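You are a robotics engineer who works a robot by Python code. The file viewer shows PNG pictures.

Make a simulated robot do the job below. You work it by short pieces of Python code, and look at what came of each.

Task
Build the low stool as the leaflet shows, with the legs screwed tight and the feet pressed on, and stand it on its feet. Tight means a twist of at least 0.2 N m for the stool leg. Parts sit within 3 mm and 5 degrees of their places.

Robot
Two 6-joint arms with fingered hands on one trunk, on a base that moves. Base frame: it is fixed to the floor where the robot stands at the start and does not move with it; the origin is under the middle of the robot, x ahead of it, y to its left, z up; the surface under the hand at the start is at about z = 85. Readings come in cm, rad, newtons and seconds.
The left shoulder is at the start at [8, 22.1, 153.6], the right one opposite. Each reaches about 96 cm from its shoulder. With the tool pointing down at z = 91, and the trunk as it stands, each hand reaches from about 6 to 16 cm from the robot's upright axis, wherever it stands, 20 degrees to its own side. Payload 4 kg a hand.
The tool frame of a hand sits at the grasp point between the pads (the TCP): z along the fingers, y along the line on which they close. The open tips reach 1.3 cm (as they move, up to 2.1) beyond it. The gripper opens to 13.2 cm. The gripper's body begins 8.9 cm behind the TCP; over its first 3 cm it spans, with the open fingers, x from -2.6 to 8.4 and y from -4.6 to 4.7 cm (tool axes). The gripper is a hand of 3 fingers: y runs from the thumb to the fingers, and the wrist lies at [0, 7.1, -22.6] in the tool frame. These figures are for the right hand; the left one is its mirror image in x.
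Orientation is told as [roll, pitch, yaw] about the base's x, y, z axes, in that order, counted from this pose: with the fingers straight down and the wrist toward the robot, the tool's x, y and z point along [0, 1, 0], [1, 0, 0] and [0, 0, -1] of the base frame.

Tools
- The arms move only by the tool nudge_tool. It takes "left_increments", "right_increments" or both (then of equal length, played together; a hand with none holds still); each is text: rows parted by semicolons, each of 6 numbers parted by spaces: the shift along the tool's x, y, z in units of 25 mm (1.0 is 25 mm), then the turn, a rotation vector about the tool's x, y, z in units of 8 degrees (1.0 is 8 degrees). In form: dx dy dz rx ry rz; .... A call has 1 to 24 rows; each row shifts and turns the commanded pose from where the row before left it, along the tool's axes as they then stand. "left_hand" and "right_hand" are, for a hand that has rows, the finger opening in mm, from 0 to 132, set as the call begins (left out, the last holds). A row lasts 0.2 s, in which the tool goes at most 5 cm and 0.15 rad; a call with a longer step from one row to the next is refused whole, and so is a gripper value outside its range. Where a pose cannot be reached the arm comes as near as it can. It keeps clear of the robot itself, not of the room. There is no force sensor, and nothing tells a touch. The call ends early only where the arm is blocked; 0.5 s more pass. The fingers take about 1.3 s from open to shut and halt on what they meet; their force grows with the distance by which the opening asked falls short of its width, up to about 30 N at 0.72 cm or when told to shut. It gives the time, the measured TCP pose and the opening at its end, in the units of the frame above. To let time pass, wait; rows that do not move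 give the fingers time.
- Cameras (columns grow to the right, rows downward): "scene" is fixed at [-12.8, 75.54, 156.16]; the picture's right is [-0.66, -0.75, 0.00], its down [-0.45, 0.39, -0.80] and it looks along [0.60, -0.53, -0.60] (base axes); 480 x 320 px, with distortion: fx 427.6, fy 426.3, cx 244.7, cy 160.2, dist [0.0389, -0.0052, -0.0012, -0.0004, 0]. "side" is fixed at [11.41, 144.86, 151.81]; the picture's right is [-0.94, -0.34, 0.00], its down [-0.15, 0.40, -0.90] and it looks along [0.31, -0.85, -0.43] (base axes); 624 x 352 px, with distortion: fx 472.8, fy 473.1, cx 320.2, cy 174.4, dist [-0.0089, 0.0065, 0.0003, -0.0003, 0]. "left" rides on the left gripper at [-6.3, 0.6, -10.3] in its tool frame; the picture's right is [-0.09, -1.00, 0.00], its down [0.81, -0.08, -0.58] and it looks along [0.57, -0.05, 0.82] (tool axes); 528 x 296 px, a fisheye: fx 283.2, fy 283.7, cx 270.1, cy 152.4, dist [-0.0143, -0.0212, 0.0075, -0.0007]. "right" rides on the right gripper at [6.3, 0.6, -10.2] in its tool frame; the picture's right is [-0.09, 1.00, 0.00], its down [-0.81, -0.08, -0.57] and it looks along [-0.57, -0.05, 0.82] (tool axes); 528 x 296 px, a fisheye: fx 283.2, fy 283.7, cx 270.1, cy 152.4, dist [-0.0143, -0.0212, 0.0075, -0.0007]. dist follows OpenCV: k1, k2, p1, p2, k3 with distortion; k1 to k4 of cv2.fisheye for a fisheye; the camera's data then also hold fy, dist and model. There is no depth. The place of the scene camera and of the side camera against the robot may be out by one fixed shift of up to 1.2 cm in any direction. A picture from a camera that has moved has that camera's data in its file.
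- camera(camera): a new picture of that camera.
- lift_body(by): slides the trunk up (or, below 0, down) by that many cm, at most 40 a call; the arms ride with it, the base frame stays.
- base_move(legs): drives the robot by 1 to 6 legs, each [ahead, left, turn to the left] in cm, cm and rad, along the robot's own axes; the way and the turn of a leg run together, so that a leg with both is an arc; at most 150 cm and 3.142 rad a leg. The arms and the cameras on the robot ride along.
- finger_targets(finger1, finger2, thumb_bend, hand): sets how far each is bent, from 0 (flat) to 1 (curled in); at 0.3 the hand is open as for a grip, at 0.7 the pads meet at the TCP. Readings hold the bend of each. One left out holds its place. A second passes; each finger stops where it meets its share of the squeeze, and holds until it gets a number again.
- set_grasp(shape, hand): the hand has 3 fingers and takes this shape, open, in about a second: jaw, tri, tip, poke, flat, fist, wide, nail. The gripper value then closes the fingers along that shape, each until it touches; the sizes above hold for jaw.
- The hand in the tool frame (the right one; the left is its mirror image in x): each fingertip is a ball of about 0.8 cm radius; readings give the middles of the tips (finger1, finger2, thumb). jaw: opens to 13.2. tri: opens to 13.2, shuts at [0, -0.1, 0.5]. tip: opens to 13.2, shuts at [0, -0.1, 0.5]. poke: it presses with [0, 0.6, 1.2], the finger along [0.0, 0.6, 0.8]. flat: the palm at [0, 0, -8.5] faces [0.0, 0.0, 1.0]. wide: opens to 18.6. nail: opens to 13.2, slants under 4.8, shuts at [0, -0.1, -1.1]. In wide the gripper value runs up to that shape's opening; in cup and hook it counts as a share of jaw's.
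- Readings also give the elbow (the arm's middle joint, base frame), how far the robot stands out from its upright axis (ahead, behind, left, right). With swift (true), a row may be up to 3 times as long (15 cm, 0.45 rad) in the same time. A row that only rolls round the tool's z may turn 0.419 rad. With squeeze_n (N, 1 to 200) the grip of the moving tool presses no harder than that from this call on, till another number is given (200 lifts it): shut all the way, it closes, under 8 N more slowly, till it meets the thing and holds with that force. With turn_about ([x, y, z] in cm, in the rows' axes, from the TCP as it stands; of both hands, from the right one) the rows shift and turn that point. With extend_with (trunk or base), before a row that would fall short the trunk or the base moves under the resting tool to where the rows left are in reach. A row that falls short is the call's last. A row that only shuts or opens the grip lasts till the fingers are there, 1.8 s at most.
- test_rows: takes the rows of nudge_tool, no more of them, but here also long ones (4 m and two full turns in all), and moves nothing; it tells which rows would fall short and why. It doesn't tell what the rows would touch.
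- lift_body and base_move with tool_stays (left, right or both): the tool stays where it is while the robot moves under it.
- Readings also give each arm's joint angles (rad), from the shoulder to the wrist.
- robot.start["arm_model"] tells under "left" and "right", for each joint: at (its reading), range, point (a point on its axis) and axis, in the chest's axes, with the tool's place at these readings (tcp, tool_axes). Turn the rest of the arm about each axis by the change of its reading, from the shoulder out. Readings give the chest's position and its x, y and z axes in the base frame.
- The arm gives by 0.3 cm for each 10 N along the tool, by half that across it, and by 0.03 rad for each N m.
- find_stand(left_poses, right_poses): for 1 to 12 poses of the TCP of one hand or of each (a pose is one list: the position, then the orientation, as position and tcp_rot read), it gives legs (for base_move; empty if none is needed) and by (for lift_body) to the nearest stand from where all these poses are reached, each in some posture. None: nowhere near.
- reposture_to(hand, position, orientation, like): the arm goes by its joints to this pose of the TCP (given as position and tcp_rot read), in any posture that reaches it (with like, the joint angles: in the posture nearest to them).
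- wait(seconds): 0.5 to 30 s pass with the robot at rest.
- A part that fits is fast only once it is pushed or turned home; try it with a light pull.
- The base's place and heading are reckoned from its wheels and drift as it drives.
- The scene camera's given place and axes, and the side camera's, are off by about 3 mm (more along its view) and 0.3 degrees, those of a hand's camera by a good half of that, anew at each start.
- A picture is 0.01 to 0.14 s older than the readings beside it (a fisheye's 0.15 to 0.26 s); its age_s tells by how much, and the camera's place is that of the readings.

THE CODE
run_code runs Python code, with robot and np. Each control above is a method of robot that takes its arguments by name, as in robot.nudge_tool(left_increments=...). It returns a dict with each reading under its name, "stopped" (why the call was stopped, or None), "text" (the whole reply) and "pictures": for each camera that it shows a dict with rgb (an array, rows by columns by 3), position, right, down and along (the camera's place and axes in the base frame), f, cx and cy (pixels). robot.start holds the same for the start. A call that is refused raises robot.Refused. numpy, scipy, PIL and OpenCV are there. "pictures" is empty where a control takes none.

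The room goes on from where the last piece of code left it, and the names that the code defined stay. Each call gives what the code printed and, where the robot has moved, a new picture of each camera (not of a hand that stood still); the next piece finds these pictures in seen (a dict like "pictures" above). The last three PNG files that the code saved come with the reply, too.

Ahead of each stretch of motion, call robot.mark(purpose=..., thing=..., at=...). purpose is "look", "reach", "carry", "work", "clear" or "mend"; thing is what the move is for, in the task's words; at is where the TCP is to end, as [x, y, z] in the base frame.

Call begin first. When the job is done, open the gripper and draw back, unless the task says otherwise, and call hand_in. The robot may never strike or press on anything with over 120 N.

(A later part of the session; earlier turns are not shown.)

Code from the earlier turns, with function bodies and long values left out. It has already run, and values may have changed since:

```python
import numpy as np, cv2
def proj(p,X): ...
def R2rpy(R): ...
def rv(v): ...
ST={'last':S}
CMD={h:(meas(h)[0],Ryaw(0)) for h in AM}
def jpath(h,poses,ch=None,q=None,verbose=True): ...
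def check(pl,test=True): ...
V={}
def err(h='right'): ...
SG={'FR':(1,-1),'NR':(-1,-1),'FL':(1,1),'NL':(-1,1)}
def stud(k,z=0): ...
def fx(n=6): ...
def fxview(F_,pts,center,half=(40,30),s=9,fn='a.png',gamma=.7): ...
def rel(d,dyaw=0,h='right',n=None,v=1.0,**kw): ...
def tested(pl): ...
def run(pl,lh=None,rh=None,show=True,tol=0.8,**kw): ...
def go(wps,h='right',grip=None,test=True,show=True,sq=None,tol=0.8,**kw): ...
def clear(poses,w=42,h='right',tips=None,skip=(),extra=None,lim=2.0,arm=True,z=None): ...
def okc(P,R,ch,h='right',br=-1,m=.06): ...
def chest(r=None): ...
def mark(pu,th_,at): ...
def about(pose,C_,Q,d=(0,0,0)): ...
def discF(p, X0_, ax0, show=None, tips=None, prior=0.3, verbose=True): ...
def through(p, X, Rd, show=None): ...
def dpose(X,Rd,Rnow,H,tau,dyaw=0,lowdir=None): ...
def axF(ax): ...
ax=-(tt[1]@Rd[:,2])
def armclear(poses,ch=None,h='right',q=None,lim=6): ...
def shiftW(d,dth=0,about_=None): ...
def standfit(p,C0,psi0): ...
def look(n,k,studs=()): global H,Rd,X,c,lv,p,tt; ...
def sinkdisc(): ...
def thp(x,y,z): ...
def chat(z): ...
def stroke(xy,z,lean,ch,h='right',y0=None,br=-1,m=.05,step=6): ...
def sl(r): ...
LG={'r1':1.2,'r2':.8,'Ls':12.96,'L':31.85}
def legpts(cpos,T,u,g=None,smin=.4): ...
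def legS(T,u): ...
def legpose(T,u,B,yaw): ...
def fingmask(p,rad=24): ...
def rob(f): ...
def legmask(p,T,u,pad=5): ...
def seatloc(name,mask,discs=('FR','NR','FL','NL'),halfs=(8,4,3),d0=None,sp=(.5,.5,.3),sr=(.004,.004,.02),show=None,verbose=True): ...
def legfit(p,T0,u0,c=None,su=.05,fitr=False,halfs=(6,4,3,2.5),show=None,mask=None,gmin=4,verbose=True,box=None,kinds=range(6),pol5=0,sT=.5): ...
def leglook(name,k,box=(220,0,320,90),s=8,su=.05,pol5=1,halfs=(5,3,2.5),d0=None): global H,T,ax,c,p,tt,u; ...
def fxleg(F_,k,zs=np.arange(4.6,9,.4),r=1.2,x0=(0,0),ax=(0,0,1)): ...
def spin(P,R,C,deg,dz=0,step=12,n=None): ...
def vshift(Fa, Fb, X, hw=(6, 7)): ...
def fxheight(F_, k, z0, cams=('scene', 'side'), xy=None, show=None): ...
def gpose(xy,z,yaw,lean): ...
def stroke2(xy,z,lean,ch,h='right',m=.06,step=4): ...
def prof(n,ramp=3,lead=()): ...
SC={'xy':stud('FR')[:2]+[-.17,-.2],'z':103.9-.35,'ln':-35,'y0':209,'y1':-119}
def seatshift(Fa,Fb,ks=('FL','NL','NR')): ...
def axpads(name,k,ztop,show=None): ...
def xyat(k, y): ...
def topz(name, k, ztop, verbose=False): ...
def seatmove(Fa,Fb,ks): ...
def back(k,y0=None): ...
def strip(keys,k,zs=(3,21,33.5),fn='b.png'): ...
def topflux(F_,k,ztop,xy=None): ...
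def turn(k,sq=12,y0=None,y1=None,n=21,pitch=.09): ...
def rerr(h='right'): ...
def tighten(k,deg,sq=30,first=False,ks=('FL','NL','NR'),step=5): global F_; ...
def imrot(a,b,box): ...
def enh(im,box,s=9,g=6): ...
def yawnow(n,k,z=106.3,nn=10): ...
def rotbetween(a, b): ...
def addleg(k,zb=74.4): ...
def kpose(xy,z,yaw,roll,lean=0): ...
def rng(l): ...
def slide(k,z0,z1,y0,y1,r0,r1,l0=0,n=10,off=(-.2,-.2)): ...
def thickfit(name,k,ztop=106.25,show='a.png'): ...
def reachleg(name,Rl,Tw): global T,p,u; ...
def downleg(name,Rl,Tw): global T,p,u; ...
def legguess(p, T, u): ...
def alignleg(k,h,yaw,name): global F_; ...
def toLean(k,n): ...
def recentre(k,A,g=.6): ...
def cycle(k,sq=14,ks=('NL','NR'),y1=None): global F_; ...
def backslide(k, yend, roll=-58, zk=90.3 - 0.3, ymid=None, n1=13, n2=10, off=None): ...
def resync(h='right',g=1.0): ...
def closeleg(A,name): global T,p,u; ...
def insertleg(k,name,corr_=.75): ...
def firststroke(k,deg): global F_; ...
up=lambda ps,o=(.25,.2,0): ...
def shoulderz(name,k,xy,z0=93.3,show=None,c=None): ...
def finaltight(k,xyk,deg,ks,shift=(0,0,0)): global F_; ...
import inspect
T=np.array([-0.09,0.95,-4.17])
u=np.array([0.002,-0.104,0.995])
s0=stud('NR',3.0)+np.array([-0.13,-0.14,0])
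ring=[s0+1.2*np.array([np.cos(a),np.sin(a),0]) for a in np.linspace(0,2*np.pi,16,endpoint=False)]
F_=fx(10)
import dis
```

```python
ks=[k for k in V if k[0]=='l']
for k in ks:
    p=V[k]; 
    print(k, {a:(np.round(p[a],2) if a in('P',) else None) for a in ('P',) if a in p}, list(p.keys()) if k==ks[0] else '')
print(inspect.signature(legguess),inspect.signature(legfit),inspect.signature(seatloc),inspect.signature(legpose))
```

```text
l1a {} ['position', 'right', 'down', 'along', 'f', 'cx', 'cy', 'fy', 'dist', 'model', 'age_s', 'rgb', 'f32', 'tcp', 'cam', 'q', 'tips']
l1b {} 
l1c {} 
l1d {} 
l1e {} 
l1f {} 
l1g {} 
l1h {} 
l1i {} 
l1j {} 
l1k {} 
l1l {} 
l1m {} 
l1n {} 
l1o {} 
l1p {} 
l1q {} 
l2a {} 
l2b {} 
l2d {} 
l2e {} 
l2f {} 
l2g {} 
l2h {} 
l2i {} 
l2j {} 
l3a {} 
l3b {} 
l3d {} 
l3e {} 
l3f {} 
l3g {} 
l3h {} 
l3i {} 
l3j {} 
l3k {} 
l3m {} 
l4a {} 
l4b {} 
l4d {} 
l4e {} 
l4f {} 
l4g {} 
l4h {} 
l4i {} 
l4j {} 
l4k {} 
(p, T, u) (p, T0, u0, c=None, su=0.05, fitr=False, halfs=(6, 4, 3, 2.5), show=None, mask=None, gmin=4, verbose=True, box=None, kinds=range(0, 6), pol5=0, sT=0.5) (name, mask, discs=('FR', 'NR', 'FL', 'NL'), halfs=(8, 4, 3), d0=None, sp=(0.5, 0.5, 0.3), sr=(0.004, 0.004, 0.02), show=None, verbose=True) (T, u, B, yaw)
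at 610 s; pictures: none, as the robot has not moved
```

```python
def legre(name,T0,u0):
    p=V[name]
    T1,u1=legfit(p,T0,u0,mask=fingmask(p),halfs=(10,6,4,3),verbose=False,pol5=1)
    T1,u1=legfit(p,T1,u1,mask=fingmask(p),halfs=(5,3,2.5),verbose=False,pol5=1)
    c1,t1=seatloc(name,legmask(p,T1,u1),discs=(),verbose=False)
    B=t1[0]+t1[1]@(T1+u1*LG['L'])
    k=min(SG,key=lambda j:np.linalg.norm(stud(j,3)[:2]-B[:2]))
    Hh=B-stud(k,3)
    print(name,k,'T',np.round(T1,2),'u',np.round(u1,3),'H',np.round(Hh,2),'in tool',np.round(t1[1].T@Hh,2)[:2],'rpy',np.round(R2rpy(t1[1]),1))
for n in ['l1f','l1g','l1h','l1i','l1j','l2e','l2f','l2g','l2h','l3e','l3f','l3g','l3h','l3i','l4g','l4h','l4j','l4k']:
    try: legre(n,np.array([-0.1,0.85,-4.2]),np.array([0.0,-0.09,0.995]))
    except Exception as e: print(n,'fail',e)
```

```text
l1f FR T [-0.12  0.69 -3.89] u [ 0.002 -0.061  0.998] H [1.27 1.18 2.36] in tool [-0.33 -1.7 ] rpy [-0.  -0.  -2.6]
l1g FR T [-0.1   0.7  -3.89] u [-0.001 -0.063  0.998] H [1.28 1.25 2.35] in tool [-0.38 -1.74] rpy [-0.  -0.  -2.6]
l1h FR T [ 0.    0.66 -4.02] u [-0.005 -0.055  0.998] H [ 0.18 -0.45  0.71] in tool [0.49 0.12] rpy [ 0.  -0.1 -2.6]
l1i FR T [ 0.02  0.66 -4.05] u [-0.004 -0.059  0.998] H [-0.16 -0.08  0.34] in tool [-0.01  0.2 ] rpy [ 0.  -0.1 -2.6]
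l1j FR T [ 0.03  0.64 -4.06] u [-0.005 -0.055  0.998] H [-0.12 -0.07 -0.28] in tool [-0.    0.12] rpy [ 0.  -0.1 -2.6]
l2e FL T [-0.23  1.09 -4.04] u [ 0.013 -0.088  0.996] H [0.68 0.49 1.81] in tool [ 0.09 -0.74] rpy [-0.  -0.  -2.4]
l2f FL T [-0.17  1.1  -4.1 ] u [ 0.012 -0.089  0.996] H [ 0.08 -0.06  0.6 ] in tool [0.09 0.03] rpy [-0.  -0.1 -2.4]
l2g FL T [-0.17  1.1  -4.14] u [ 0.015 -0.087  0.996] H [ 0.01 -0.09 -0.78] in tool [ 0.08 -0.01] rpy [-0.  -0.1 -2.4]
l2h FL T [-0.17  1.2  -4.14] u [ 0.012 -0.09   0.996] H [ 0.06 -0.19 -0.74] in tool [ 0.17 -0.17] rpy [-0.  -0.1  2.9]
l3e NL T [ 0.13  0.91 -4.14] u [-0.009 -0.07   0.998] H [-0.22 -0.15  1.49] in tool [-0.09  0.36] rpy [ 0.  -0.1 -2.2]
l3f NL T [ 0.07  0.8  -4.08] u [-0.007 -0.051  0.999] H [-0.27 -0.57  0.5 ] in tool [0.11 0.65] rpy [ 0.  -0.1 -2.2]
l3g NL T [ 0.05  0.82 -4.08] u [-0.001 -0.054  0.999] H [-0.08 -0.56  0.42] in tool [0.26 0.53] rpy [ 0.  -0.1 -2.2]
l3h NL T [ 0.06  0.81 -4.09] u [-0.003 -0.053  0.999] H [-0.12 -0.55  0.44] in tool [0.23 0.55] rpy [ 0.  -0.1 -2.2]
l3i NL T [ 0.08  0.81 -4.13] u [-0.002 -0.053  0.999] H [-0.01 -0.24  0.42] in tool [0.14 0.23] rpy [ 0.  -0.1 -2.2]
l4g NR T [-0.11  0.94 -4.17] u [ 0.008 -0.103  0.995] H [0.44 0.19 0.64] in tool [ 0.15 -0.39] rpy [ 0.  -0.1 -2.4]
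l4h NR T [-0.09  0.95 -4.17] u [ 0.002 -0.104  0.995] H [0.2  0.1  0.48] in tool [ 0.06 -0.17] rpy [ 0.  -0.1 -2.4]
l4j NR T [-0.12  0.96 -4.24] u [ 0.01  -0.1    0.995] H [-0.02 -0.02  0.22] in tool [-0.    0.05] rpy [-0.  -0.1 -2.4]
l4k NR T [-0.1   1.   -4.18] u [ 0.006 -0.112  0.994] H [ 0.15 -0.    0.28] in tool [ 0.1  -0.08] rpy [-0.  -0.1 -2.4]
at 610 s; pictures: none, as the robot has not moved
```

```python
from scipy.ndimage import map_coordinates as mc_
from scipy.optimize import least_squares as lsq_
def discrel(name,T0=np.array([-0.1,0.85,-4.2]),u0=np.array([0.0,-0.09,0.995]),R_=None):
    p=V[name]
    T1,u1=legfit(p,T0,u0,mask=fingmask(p),halfs=(10,6,4,3),verbose=False,pol5=1)
    T1,u1=legfit(p,T1,u1,mask=fingmask(p),halfs=(5,3,2.5),verbose=False,pol5=1)
    c1,t1=seatloc(name,legmask(p,T1,u1),discs=(),verbose=False)
    B=t1[0]+t1[1]@(T1+u1*LG['L'])
    k=min(SG,key=lambda j:np.linalg.norm(stud(j,3)[:2]-B[:2]))
    im=p['f32'].astype(float); Y=(im[...,0]+im[...,1])/2-im[...,2]
    s=stud(k,0.8); d=c1['position']-s; a0=np.arctan2(d[1],d[0])
    pts=[]
    for a in a0+np.radians(np.arange(-100,101,10)):
        e=np.array([np.cos(a),np.sin(a),0]); rr=np.arange(1.45,2.6,.02)
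        uv=proj(c1,s+rr[:,None]*e); y=mc_(Y,[uv[:,1],uv[:,0]],order=1)
        lo=np.median(y[-10:]); g=np.gradient(y); 
        # last crossing of lo+12
        idx=np.where(y>lo+10)[0]
        if len(idx) and idx[-1]<len(rr)-5: pts.append(s[:2]+rr[idx[-1]]*e[:2])
    pts=np.array(pts)
    f=lambda x:np.linalg.norm(pts-x[:2],axis=1)-(R_ or x[2])
    r=lsq_(f,np.r_[s[:2],1.9],loss='soft_l1',f_scale=.04)
    Hh=B[:2]-r.x[:2]
    print(name,k,'disc-stud',np.round(r.x[:2]-s[:2],2),'r',round(r.x[2],2),'rms',round(np.std(r.fun),3),'B-disc',np.round(Hh,2),'Hz',round(B[2]-stud(k,3)[2],2),'in tool',np.round(t1[1].T@np.r_[Hh,0],2)[:2])
for R_ in (None,1.95):
  for n in ['l1i','l1j','l2f','l2g','l2h','l3h','l3i','l3j','l3k','l4g','l4h','l4j','l4k']:
    try: discrel(n,R_=R_)
    except Exception as e: print(n,'fail',e)
```

```text
l1i FR disc-stud [-0.03  0.17] r 1.96 rms 0.053 B-disc [-0.13 -0.25] Hz 0.34 in tool [0.15 0.24]
l1j FR disc-stud [-0.04  0.16] r 1.96 rms 0.041 B-disc [-0.08 -0.23] Hz -0.28 in tool [0.16 0.19]
l2f FL disc-stud [ 0.05 -0.07] r 1.99 rms 0.046 B-disc [0.03 0.02] Hz 0.6 in tool [ 0.01 -0.03]
l2g FL disc-stud [ 0.05 -0.08] r 1.99 rms 0.042 B-disc [-0.04 -0.01] Hz -0.78 in tool [-0.02  0.04]
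l2h FL disc-stud [ 0.14 -0.16] r 2.01 rms 0.039 B-disc [-0.08 -0.02] Hz -0.74 in tool [0.04 0.07]
l3h NL disc-stud [-0.08 -0.03] r 2.05 rms 0.067 B-disc [-0.04 -0.52] Hz 0.44 in tool [0.27 0.45]
l3i NL disc-stud [-0.05 -0.06] r 2.02 rms 0.054 B-disc [ 0.04 -0.19] Hz 0.42 in tool [0.14 0.13]
l3j NL disc-stud [-0.05 -0.04] r 2.03 rms 0.054 B-disc [ 0.03 -0.03] Hz -0.91 in tool [0.04 0.01]
l3k NL disc-stud [-0.19 -0.07] r 2.1 rms 0.029 B-disc [-4.77 -7.92] Hz 1.98 in tool [0.53 8.11]
l4g NR disc-stud [ 0.06 -0.08] r 1.95 rms 0.034 B-disc [0.37 0.28] Hz 0.64 in tool [ 0.05 -0.46]
l4h NR disc-stud [ 0.03 -0.03] r 1.97 rms 0.05 B-disc [0.17 0.12] Hz 0.48 in tool [ 0.02 -0.21]
l4j NR disc-stud [ 0.05 -0.07] r 1.95 rms 0.043 B-disc [-0.07  0.05] Hz 0.22 in tool [-0.09  0.02]
l4k NR disc-stud [ 0.05 -0.08] r 1.96 rms 0.051 B-disc [0.1  0.08] Hz 0.28 in tool [ 0.01 -0.12]
l1i FR disc-stud [-0.02  0.16] r 1.9 rms 0.052 B-disc [-0.14 -0.24] Hz 0.34 in tool [0.13 0.24]
l1j FR disc-stud [-0.03  0.15] r 1.9 rms 0.042 B-disc [-0.08 -0.23] Hz -0.28 in tool [0.15 0.19]
l2f FL disc-stud [ 0.08 -0.11] r 1.9 rms 0.052 B-disc [-0.01  0.05] Hz 0.6 in tool [-0.04 -0.03]
l2g FL disc-stud [ 0.08 -0.11] r 1.9 rms 0.046 B-disc [-0.07  0.02] Hz -0.78 in tool [-0.06  0.04]
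l2h FL disc-stud [ 0.13 -0.23] r 1.9 rms 0.049 B-disc [-0.07  0.05] Hz -0.74 in tool [-0.03  0.08]
l3h NL disc-stud [ 0.04 -0.07] r 1.9 rms 0.07 B-disc [-0.15 -0.48] Hz 0.44 in tool [0.15 0.48]
l3i NL disc-stud [ 0.03 -0.1 ] r 1.9 rms 0.065 B-disc [-0.03 -0.14] Hz 0.42 in tool [0.05 0.14]
l3j NL disc-stud [ 0.03 -0.08] r 1.9 rms 0.06 B-disc [-0.06  0.02] Hz -0.91 in tool [-0.05  0.02]
l3k NL disc-stud [-0.01 -0.08] r 1.9 rms 0.074 B-disc [-4.94 -7.91] Hz 1.98 in tool [0.38 8.19]
l4g NR disc-stud [ 0.06 -0.08] r 1.9 rms 0.034 B-disc [0.37 0.28] Hz 0.64 in tool [ 0.05 -0.46]
l4h NR disc-stud [ 0.05 -0.05] r 1.9 rms 0.052 B-disc [0.14 0.14] Hz 0.48 in tool [-0.01 -0.2 ]
l4j NR disc-stud [ 0.05 -0.07] r 1.9 rms 0.044 B-disc [-0.08  0.05] Hz 0.22 in tool [-0.09  0.02]
l4k NR disc-stud [ 0.06 -0.09] r 1.9 rms 0.052 B-disc [0.09 0.08] Hz 0.28 in tool [ 0.   -0.12]
at 610 s; pictures: none, as the robot has not moved
```

```python
mark('carry','leg',[46.4,14.7,102.7])
P0,R0_=CMD['right']
e0=err('right')
go([(P0+[-0.08,-0.2,-0.08],R0_),(P0+[-0.08,-0.2,-0.75],R0_)],v=.2,v0=.05,v1=.1,tol=1.5)
print('z err grew',err('right')[2]-e0[2])
B=leglook('l4m','NR')
discrel('l4m',R_=1.95)
F_=fx(10); fxleg(F_,'NR')
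fxview(F_,[s0,s0-[0,0,1.5]]+ring,s0,(16,16),22,'b.png')
```

```text
right [ 46.383  14.479 103.2  ] [  -0.286   -5.443 -138.162] err [-0.041 -0.076  0.105] [ 0.107 -0.431 -0.02 ] w 0.66 chestz 157.86 t 610.7
z err grew 0.2400000000000091
leg top [-0.07  1.01 -4.21] axis [ 0.003 -0.112  0.994] bottom [ 0.04 -2.56 27.44] sd [0.03 0.01 0.03] r 1.203 0.782 res [(17, -0.05), (30, -0.38), (11, 0.64), (9, 1.23), (9, -0.03), (9, 0.12)]
loc l4m n 74 0 med 0.10 d [0.44 0.31 0.08] [-0.12 -0.23  0.48] tool [ 46.77  14.72 103.25] [  -0.1   -5.4 -137.7]
bottom-stud [ 0.1  -0.08 -0.16] top-stud xy [-0.39 -0.42] tilt deg [0.89 0.62]
l4m NR disc-stud [ 0.07 -0.08] r 1.9 rms 0.05 B-disc [0.04 0.01] Hz -0.16 in tool [ 0.02 -0.03]
fixed cams: leg axis - stud [-0.17 -0.09] dr -0.00 n 43
at 611 s; pictures: scene, right, side, a.png, b.png
```

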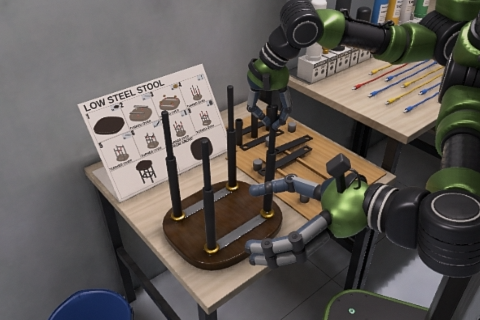

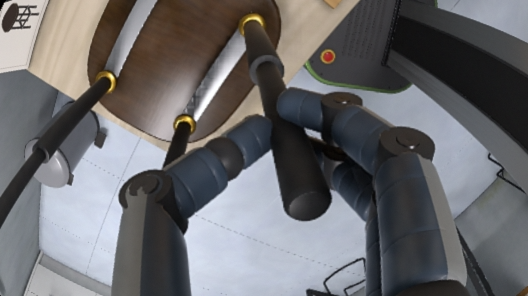

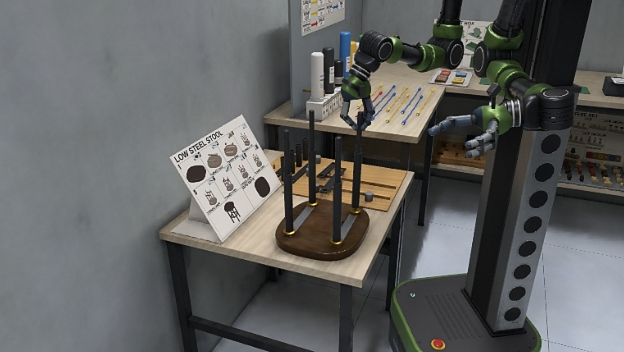

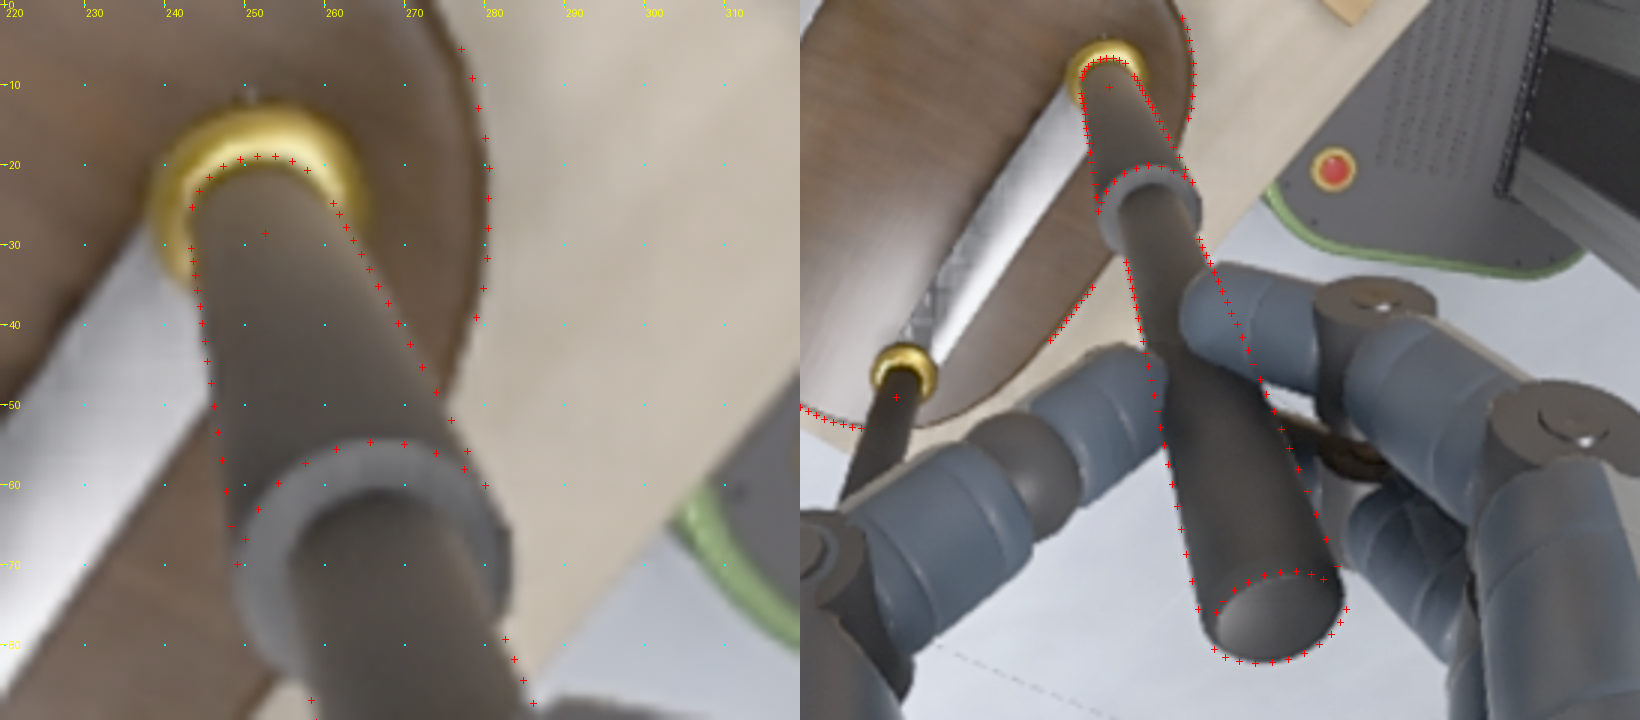

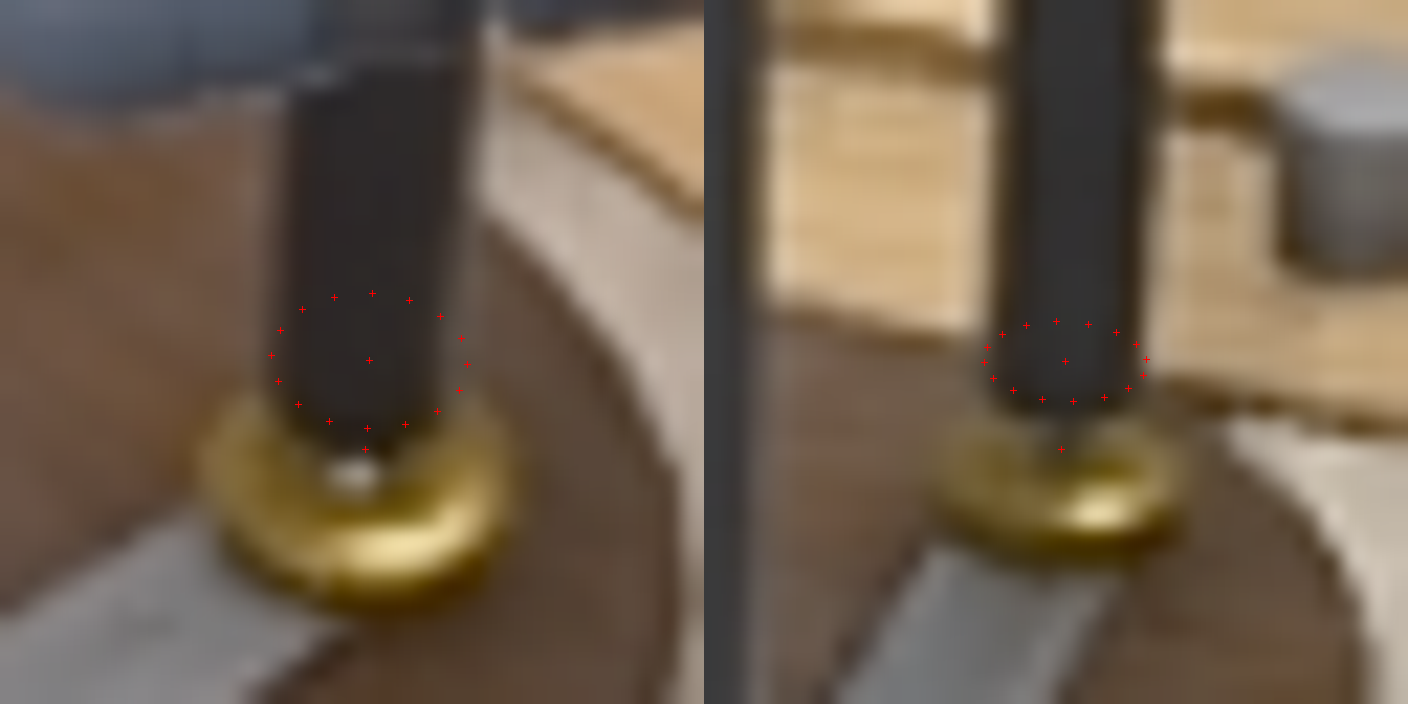

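```python
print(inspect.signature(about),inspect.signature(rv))
P0,R0_=CMD['right']
w_=np.cross(ax,[0,0,-1.])*0.8
from scipy.spatial.transform import Rotation as Rot_
dR=Rot_.from_rotvec(w_).as_matrix()
Bc=P0+R0_@(T+u*LG['L'])
P1=Bc+dR@(P0-Bc)+[0,0,-0.72]; R1=dR@R0_
print(P1-P0)
e0=err('right')
go([(P1,R1)],v=.25,v0=.05,v1=.1,tol=1.5)
print('z err grew',err('right')[2]-e0[2])
B=leglook('l4n','NR')
```

```text
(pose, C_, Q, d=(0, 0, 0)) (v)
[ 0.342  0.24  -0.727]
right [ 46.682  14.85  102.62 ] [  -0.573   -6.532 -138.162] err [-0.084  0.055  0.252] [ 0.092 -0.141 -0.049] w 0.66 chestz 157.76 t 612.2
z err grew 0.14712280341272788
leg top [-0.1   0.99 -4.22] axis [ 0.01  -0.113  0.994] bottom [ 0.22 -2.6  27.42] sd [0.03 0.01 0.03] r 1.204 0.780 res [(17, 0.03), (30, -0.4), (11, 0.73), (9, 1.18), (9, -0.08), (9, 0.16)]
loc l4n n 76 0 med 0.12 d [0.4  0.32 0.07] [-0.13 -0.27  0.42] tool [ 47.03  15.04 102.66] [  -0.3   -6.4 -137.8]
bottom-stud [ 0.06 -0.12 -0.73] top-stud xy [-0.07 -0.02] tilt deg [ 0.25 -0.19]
at 612 s; pictures: scene, right, side, a.png
```

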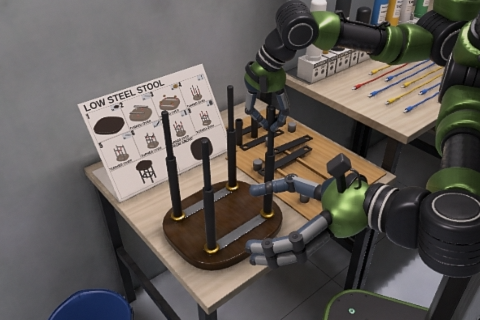

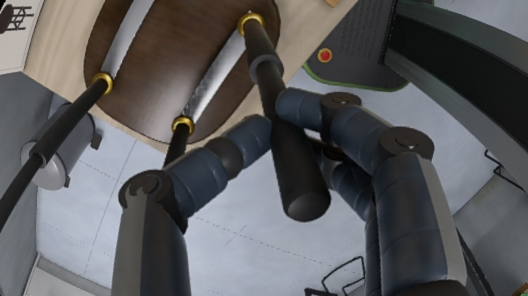

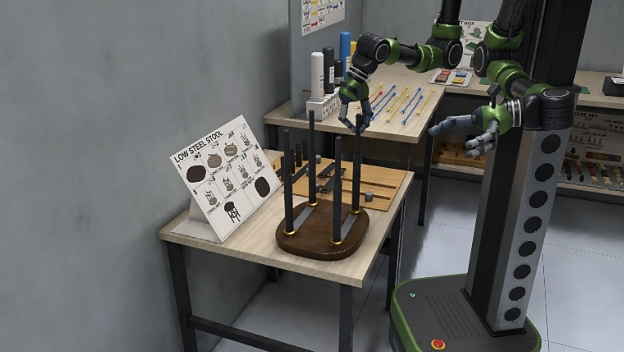

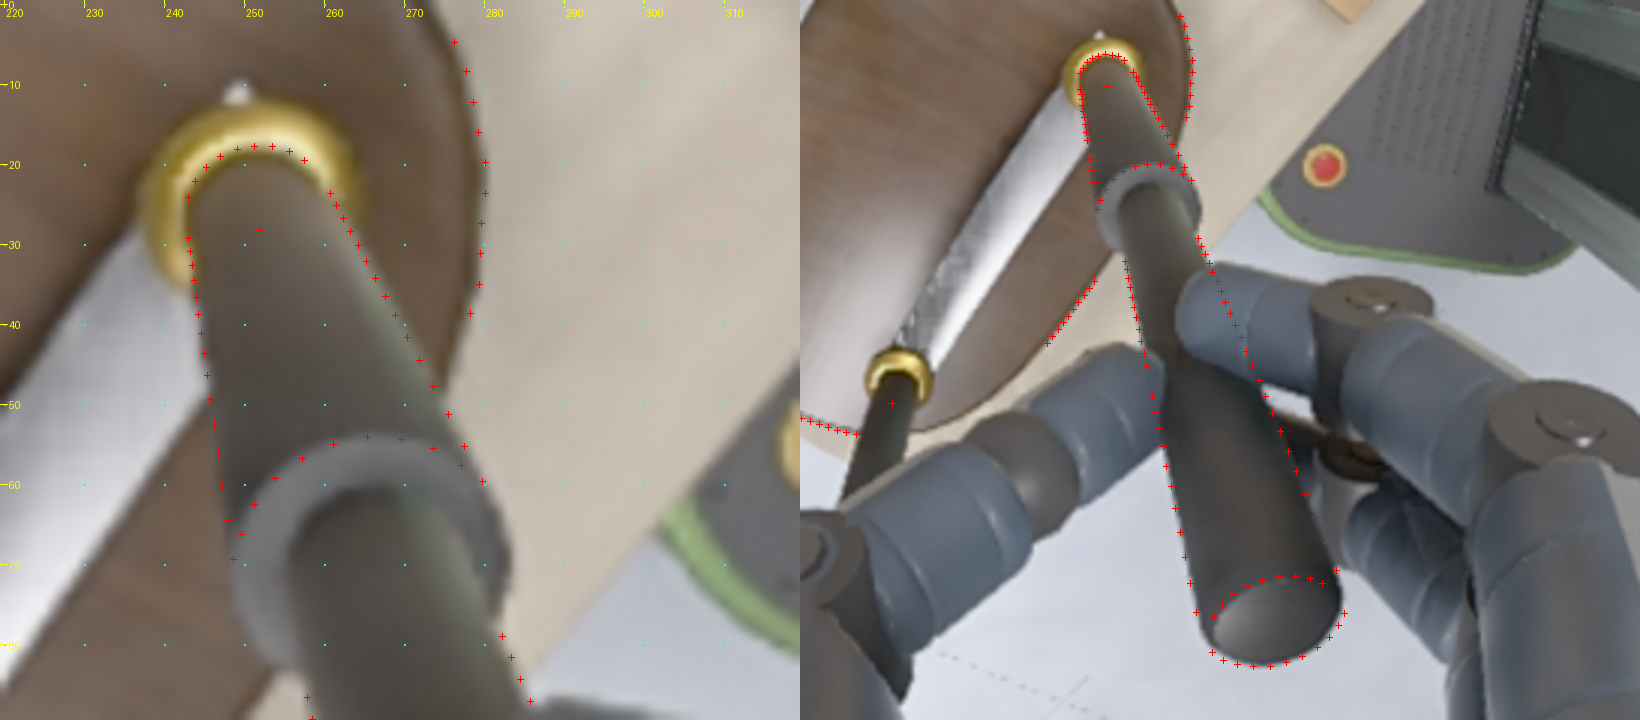

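```python
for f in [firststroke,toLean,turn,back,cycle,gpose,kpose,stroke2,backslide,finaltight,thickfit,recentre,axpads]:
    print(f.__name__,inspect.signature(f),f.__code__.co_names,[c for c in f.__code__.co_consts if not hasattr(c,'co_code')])
mark('work','leg',[46.7,14.8,102.5])
off=firststroke('NR',85)
print('off',off)
```

```text
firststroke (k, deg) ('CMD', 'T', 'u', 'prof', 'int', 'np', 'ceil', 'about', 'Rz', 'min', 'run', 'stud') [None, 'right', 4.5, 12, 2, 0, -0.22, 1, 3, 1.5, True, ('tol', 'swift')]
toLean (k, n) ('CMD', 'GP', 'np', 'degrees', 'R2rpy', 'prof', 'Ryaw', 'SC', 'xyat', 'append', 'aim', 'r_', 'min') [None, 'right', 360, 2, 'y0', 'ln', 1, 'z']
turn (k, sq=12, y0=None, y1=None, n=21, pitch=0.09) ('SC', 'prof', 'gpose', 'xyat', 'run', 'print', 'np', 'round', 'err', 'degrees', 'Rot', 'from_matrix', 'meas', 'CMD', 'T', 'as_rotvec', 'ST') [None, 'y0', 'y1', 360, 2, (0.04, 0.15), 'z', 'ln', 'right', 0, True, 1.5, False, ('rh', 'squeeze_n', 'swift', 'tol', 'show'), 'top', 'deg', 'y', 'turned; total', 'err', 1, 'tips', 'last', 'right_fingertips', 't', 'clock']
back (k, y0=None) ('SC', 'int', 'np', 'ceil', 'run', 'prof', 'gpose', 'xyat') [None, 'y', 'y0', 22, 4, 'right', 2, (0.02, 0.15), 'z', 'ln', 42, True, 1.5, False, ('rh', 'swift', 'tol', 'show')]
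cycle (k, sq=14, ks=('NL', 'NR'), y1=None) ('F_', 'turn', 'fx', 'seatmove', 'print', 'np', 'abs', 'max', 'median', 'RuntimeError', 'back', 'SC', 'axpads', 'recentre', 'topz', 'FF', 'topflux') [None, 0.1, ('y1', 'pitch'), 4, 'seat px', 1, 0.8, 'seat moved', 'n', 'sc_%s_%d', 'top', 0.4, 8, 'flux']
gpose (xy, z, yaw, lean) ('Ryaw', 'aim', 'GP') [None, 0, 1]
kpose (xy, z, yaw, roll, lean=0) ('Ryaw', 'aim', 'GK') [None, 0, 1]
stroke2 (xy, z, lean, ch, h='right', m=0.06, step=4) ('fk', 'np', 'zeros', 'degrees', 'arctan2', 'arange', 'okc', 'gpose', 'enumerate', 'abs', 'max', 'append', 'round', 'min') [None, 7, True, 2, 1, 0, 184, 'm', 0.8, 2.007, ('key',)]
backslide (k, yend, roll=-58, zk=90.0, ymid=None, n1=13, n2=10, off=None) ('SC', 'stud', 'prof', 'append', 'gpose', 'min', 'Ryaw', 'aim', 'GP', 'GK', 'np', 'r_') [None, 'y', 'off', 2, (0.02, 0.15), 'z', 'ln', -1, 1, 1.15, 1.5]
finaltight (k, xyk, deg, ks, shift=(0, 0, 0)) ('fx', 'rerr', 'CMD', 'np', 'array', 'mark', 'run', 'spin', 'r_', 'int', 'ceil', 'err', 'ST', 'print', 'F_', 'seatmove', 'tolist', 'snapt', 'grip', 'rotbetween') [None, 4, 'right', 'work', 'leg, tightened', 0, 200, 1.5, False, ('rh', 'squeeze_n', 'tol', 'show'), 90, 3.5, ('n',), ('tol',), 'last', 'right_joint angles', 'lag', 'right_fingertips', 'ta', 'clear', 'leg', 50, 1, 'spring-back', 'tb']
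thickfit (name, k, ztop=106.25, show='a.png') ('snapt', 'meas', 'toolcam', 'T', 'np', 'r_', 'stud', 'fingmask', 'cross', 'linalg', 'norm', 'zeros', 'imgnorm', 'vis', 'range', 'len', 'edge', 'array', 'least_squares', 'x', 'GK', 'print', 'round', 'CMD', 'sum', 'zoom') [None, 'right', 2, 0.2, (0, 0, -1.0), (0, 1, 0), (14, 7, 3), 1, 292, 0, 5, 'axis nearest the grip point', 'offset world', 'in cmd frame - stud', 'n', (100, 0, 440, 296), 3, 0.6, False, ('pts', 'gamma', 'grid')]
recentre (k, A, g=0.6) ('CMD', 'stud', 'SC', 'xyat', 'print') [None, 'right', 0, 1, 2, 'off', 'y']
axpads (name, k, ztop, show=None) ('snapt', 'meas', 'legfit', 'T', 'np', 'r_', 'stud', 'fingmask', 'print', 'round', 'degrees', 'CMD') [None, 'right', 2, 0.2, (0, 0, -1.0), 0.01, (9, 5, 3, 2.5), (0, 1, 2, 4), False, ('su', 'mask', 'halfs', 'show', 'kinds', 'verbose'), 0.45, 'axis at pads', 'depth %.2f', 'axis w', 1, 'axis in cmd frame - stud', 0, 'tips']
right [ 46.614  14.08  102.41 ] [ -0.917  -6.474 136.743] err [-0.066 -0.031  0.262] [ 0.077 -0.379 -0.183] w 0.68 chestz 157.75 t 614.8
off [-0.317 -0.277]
at 615 s; pictures: scene, right, side
```

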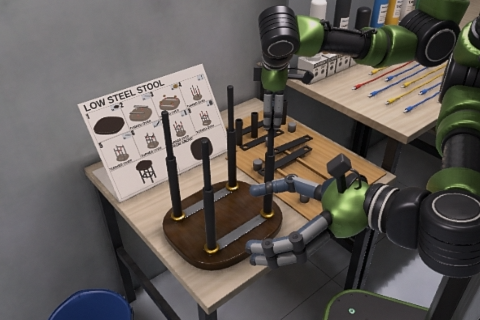

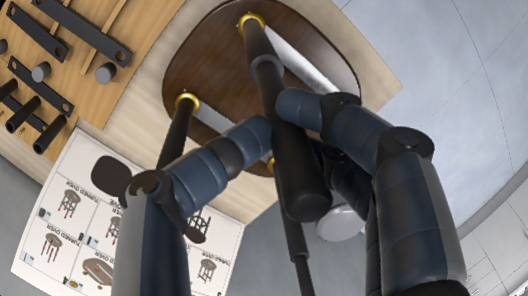

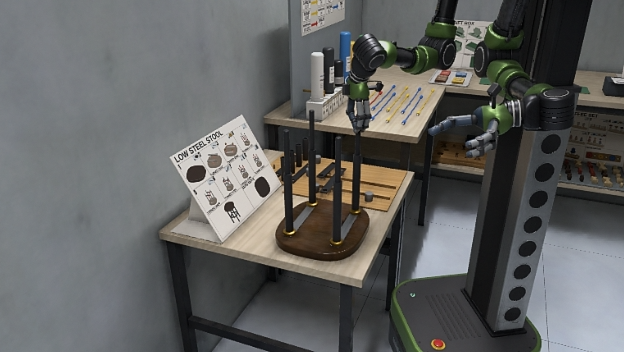

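```python
addleg('NR',75.0)
SC.update(z=103.7,ln=-37,y0=222,y1=-104,top=106.75,n=0,deg=85,off=np.array(off),amp=np.zeros(2),y=137)
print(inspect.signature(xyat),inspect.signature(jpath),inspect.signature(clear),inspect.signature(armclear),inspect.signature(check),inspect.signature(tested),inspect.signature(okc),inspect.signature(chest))
P0,R0_=CMD['right']
path=[(P0+[0,0,0.05],R0_),(P0+[0,0,0.25],R0_)]+toLean('NR',9)
print(stroke2(xyat('NR',222),103.7,-37,chest()))
for P,R in path: print(np.round(P,2),np.round(np.degrees(R2rpy(R)),1))
print(clear(path,4.2,'right',skip=('LNR','TNR')))
print(jpath(path))
```

```text
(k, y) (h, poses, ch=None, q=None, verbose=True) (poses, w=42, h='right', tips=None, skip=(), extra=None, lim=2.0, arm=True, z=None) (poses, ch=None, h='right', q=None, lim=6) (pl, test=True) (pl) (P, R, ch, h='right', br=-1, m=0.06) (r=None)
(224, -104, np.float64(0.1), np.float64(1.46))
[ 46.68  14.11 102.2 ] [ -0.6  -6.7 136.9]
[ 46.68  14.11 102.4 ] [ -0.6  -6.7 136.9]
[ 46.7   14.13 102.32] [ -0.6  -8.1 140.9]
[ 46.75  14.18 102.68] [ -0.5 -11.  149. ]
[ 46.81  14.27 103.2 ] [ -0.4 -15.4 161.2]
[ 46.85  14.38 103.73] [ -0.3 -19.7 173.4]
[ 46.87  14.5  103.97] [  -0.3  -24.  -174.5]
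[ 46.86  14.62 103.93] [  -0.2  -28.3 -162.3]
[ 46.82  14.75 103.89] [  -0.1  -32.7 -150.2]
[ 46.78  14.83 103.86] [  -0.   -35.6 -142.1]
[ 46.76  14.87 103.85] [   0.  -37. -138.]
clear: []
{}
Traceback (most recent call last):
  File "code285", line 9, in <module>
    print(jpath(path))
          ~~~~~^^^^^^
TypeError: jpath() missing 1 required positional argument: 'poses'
at 615 s; pictures: none, as the robot has not moved
```

```python
path=[(P0+[0,0,0.08],R0_),(P0+[0,0,0.15],R0_)]+[(P+[0,0,max(0,102.45-P[2])],R) for P,R in toLean('NR',9)]
Q=jpath('right',path)
print(armclear(path))
print(tested({'right':path}))
```

```text
right n 11 min margin 0.07 maxstep 0.22 bad [] qend [-0.473  0.304  0.     1.459 -0.011 -1.716 -2.888]
 arm: []
[array([-0.618,  0.103,  0.   ,  1.709, -0.594, -1.938, -1.436]), array([-0.618,  0.103,  0.   ,  1.711, -0.595, -1.94 , -1.438]), array([-0.605,  0.094,  0.   ,  1.73 , -0.574, -1.901, -1.506]), array([-0.577,  0.081,  0.   ,  1.756, -0.522, -1.828, -1.644]), array([-0.532,  0.081,  0.   ,  1.775, -0.425, -1.747, -1.862]), array([-0.491,  0.103,  0.   ,  1.764, -0.317, -1.7  , -2.085]), array([-0.462,  0.141,  0.   ,  1.72 , -0.211, -1.678, -2.301]), array([-0.449,  0.19 ,  0.   ,  1.647, -0.12 , -1.675, -2.507]), array([-0.453,  0.246,  0.   ,  1.558, -0.053, -1.691, -2.703]), array([-0.465,  0.285,  0.   ,  1.493, -0.022, -1.707, -2.828]), array([-0.473,  0.304,  0.   ,  1.459, -0.011, -1.716, -2.888])]
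True
at 615 s; pictures: scene, side
```

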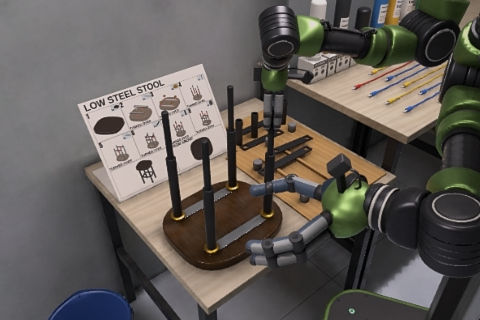

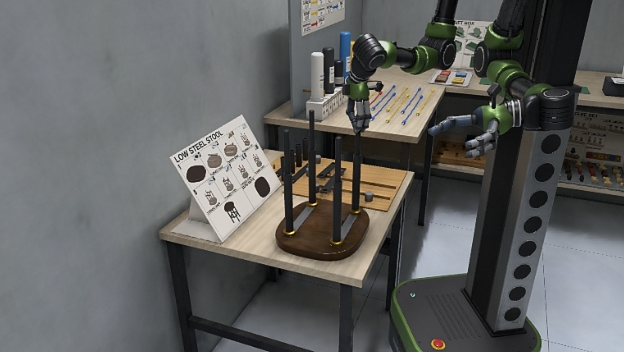

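```python
run({'right':path},rh=42,swift=True,tol=1.5)
SC['y']=SC['y0']
A=axpads('l4p','NR',106.75,show='a.png'); print(A)
```

```text
right [ 46.652  14.91  103.7  ] [  -0.057  -37.013 -138.047] err [-0.107  0.042 -0.149] [ 0.025  0.04  -0.082] w 4.27 chestz 157.76 t 618.1
axis at pads [-0.03  0.46  0.45] depth 3.03 axis w [-0.1 -0.3] axis in cmd frame - stud [-0.41 -0.31 30.92] tips [[1.21, 2.92, 0.53], [-1.25, 2.87, 0.49], [0.01, -2.97, 0.36]]
[-0.034  0.462  0.45 ]
at 618 s; pictures: scene, right, side
```

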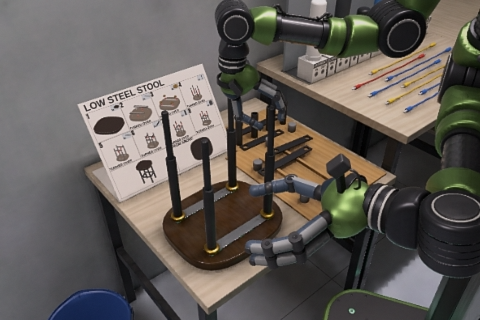

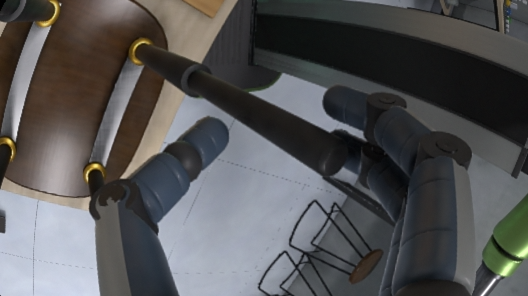

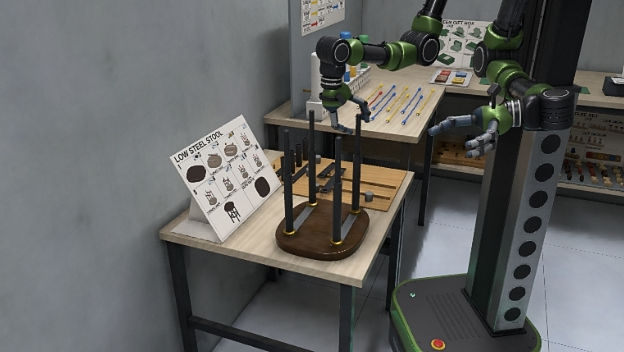

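```python
recentre('NR',A)
ps=[gpose(xyat('NR',y),SC['z'],y,SC['ln']) for y in np.linspace(222,-104,40)]
print(clear(ps,42,'right',skip=('LNR','TNR')))
print(armclear(ps))
F_=fx(8)
cycle('NR',ks=('FL','FR'))
```

```text
off [-0.37  -0.297]
clear: []
{}
 arm: []
[array([-0.475,  0.303,  0.   ,  1.462, -0.012, -1.716, -2.887]), array([-0.451,  0.293,  0.   ,  1.477, -0.018, -1.723, -2.766]), array([-0.428,  0.278,  0.   ,  1.498, -0.024, -1.732, -2.644]), array([-0.406,  0.26 ,  0.   ,  1.523, -0.03 , -1.742, -2.522]), array([-0.386,  0.239,  0.   ,  1.553, -0.035, -1.755, -2.397]), array([-0.368,  0.214,  0.   ,  1.585, -0.04 , -1.768, -2.271]), array([-0.352,  0.188,  0.   ,  1.621, -0.044, -1.782, -2.143]), array([-0.338,  0.159,  0.   ,  1.659, -0.047, -1.797, -2.012]), array([-0.328,  0.128,  0.   ,  1.697, -0.05 , -1.812, -1.877]), array([-0.322,  0.096,  0.   ,  1.737, -0.052, -1.827, -1.739]), array([-0.319,  0.064,  0.   ,  1.775, -0.053, -1.84 , -1.596]), array([-0.321,  0.032,  0.   ,  1.813, -0.053, -1.854, -1.449]), array([-0.328,  0.   ,  0.   ,  1.849, -0.051, -1.866, -1.296]), array([-0.34 , -0.03 ,  0.   ,  1.882, -0.048, -1.876, -1.138]), array([-0.357, -0.058,  0.   ,  1.912, -0.044, -1.885, -0.973]), array([-0.38 , -0.083,  0.   ,  1.938, -0.038, -1.893, -0.803]), array([-0.407, -0.105,  0.   ,  1.96 , -0.03 , -1.899, -0.628]), array([-0.439, -0.121,  0.   ,  1.976, -0.022, -1.904, -0.447]), array([-0.475, -0.133,  0.   ,  1.987, -0.012, -1.907, -0.263]), array([-0.512, -0.138,  0.   ,  1.993, -0.002, -1.908, -0.077]), array([-0.55 , -0.138,  0.   ,  1.992,  0.008, -1.908,  0.11 ]), array([-0.587, -0.131,  0.   ,  1.986,  0.018, -1.906,  0.296]), array([-0.622, -0.119,  0.   ,  1.974,  0.027, -1.903,  0.48 ]), array([-0.653, -0.101,  0.   ,  1.957,  0.035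, -1.898,  0.659]), array([-0.68 , -0.079,  0.   ,  1.935,  0.042, -1.892,  0.834]), array([-0.702, -0.054,  0.   ,  1.908,  0.048, -1.884,  1.003]), array([-0.718, -0.025,  0.   ,  1.877,  0.052, -1.874,  1.166]), array([-0.729,  0.005,  0.   ,  1.844,  0.055, -1.864,  1.324]), array([-0.735,  0.037,  0.   ,  1.808,  0.056, -1.851,  1.476]), array([-0.736,  0.07 ,  0.   ,  1.77 ,  0.056, -1.838,  1.622]), array([-0.733,  0.102,  0.   ,  1.731,  0.055, -1.824,  1.764]), array([-0.726,  0.133,  0.   ,  1.692,  0.053, -1.809,  1.902]), array([-0.715,  0.164,  0.   ,  1.653,  0.05 , -1.795,  2.035]), array([-0.702,  0.192,  0.   ,  1.616,  0.047, -1.78 ,  2.166]), array([-0.685,  0.219,  0.   ,  1.58 ,  0.042, -1.766,  2.294]), array([-0.666,  0.242,  0.   ,  1.548,  0.037, -1.753,  2.42 ]), array([-0.646,  0.263,  0.   ,  1.519,  0.032, -1.741,  2.544]), array([-0.624,  0.281,  0.   ,  1.495,  0.026, -1.73 ,  2.666]), array([-0.601,  0.295,  0.   ,  1.475,  0.02 , -1.722,  2.788]), array([-0.576,  0.305,  0.   ,  1.46 ,  0.014, -1.716,  2.908])]
turned; total 411 err [ 0.12 -0.03 -0.01] [ 0.48  0.07 -0.27] tips [[1.16, 0.23, 0.29], [-1.16, 1.34, 0.47], [0.05, -1.25, 0.23]] t 622.7
seat px [0.02 0.04 0.03 0.05]
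axis at pads [-0.    0.33  0.45] depth 3.07 axis w [ 0.2 -0.2] axis in cmd frame - stud [-0.36 -0.28 30.75] tips [[1.15, 2.97, 0.44], [-1.18, 2.9, 0.59], [0.0, -2.94, 0.39]]
off [-0.366 -0.292]
sc_NR_1 top [ -0.07   0.05 106.7 ] tool z 103.79 read 103.81999999999998 ax [ 0.36 -0.18]
flux [106.527, 106.703]
at 627 s; pictures: scene, side
```

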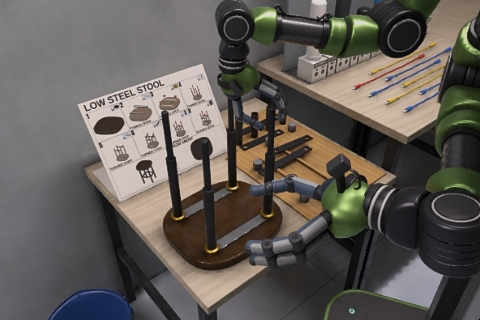

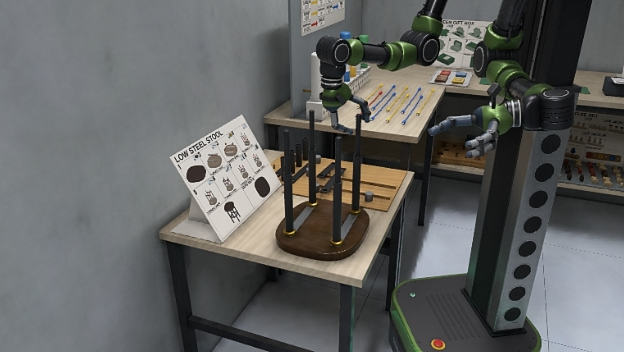

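```python
for i in range(4):
    cycle('NR',ks=('FL','FR'))
print(SC)
```

```text
turned; total 737 err [0.02 0.27 0.05] [ 0.31 -0.13 -0.27] tips [[1.2, 0.98, 0.49], [-1.26, 1.23, 0.47], [-0.09, -1.29, 0.34]] t 631.7
seat px [0.03 0.01 0.01 0.  ]
axis at pads [-0.    0.39  0.45] depth 3.02 axis w [ 0.3 -0.1] axis in cmd frame - stud [-0.39 -0.32 30.7 ] tips [[1.17, 2.89, 0.5], [-1.27, 2.89, 0.52], [-0.06, -2.98, 0.37]]
off [-0.376 -0.301]
sc_NR_2 top [  0.     0.1  106.65] tool z 103.75 read 103.76999999999998 ax [ 0.3  -0.22]
flux [106.398, 106.656]
turned; total 1063 err [-0.02  0.08  0.  ] [ 0.34  0.01 -0.6 ] tips [[1.24, 1.14, 0.42], [-1.19, 1.19, 0.49], [0.03, -1.45, 0.33]] t 640.7
seat px [0.04 0.02 0.01 0.01]
axis at pads [0.05 0.42 0.45] depth 2.99 axis w [ 0.1 -0.2] axis in cmd frame - stud [-0.38 -0.38 30.62] tips [[1.26, 2.96, 0.46], [-1.2, 2.94, 0.62], [0.02, -2.97, 0.47]]
off [-0.38  -0.331]
sc_NR_3 top [  0.01   0.11 106.56] tool z 103.67 read 103.62999999999998 ax [ 0.25 -0.26]
flux [106.312, 106.579]
turned; total 1389 err [-0.05  0.21  0.13] [ 0.35  0.05 -0.52] tips [[1.21, 1.27, 0.5], [-1.18, 1.22, 0.53], [-0.06, -1.41, 0.38]] t 649.7
seat px [0.04 0.02 0.01 0.01]
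axis at pads [-0.02  0.26  0.45] depth 3.11 axis w [ 0.2 -0.1] axis in cmd frame - stud [-0.34 -0.27 30.44] tips [[1.24, 3.0, 0.53], [-1.21, 2.96, 0.57], [0.01, -3.02, 0.4]]
off [-0.365 -0.306]
sc_NR_4 top [ -0.09   0.03 106.43] tool z 103.52 read 103.54999999999998 ax [ 0.36 -0.14]
flux [106.414, 106.514]
turned; total 1715 err [-0.    0.    0.03] [ 0.41 -0.2  -0.63] tips [[1.15, 0.95, 0.36], [-1.18, 1.14, 0.47], [0.01, -1.39, 0.3]] t 658.7
seat px [0.04 0.02 0.01 0.01]
axis at pads [0.03 0.44 0.45] depth 2.93 axis w [ 0.2 -0.1] axis in cmd frame - stud [-0.4  -0.37 30.45] tips [[1.12, 2.97, 0.52], [-1.16, 2.92, 0.5], [0.05, -3.04, 0.29]]
off [-0.379 -0.333]
sc_NR_5 top [ -0.1    0.03 106.33] tool z 103.51 read 103.69999999999999 ax [ 0.35 -0.14]
flux [106.384, 106.469]
{'xy': array([61.497, 14.524]), 'z': 103.24722222222223, 'ln': -37, 'y0': 222, 'y1': -104, 'off': array([-0.379, -0.333]), 'amp': array([0., 0.]), 'top': 106.29722222222223, 'n': 5, 'deg': 1715, 'y': 222}
at 663 s; pictures: scene, side
```

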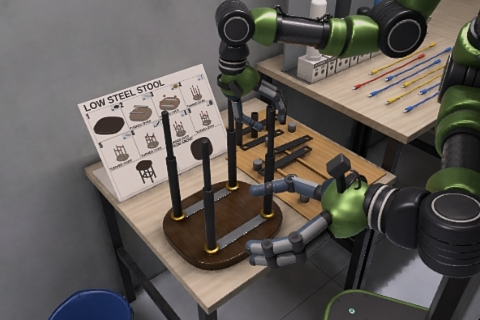

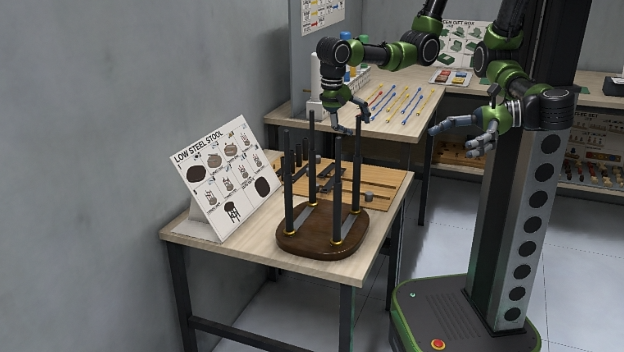

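```python
turn('NR',14)
print(ST['last']['right_joint angles'], CMD['right'][0])
F2=fx(6)
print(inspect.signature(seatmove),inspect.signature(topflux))
print(seatmove(F_,F2,('FL','FR')))
```

```text
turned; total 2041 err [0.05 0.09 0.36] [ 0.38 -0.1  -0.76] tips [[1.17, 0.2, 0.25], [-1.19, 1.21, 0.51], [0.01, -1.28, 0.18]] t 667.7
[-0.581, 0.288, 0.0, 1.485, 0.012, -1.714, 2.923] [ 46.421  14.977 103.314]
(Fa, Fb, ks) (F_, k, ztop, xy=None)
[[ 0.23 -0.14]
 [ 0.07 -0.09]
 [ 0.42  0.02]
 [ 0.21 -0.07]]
at 668 s; pictures: scene, right, side
```

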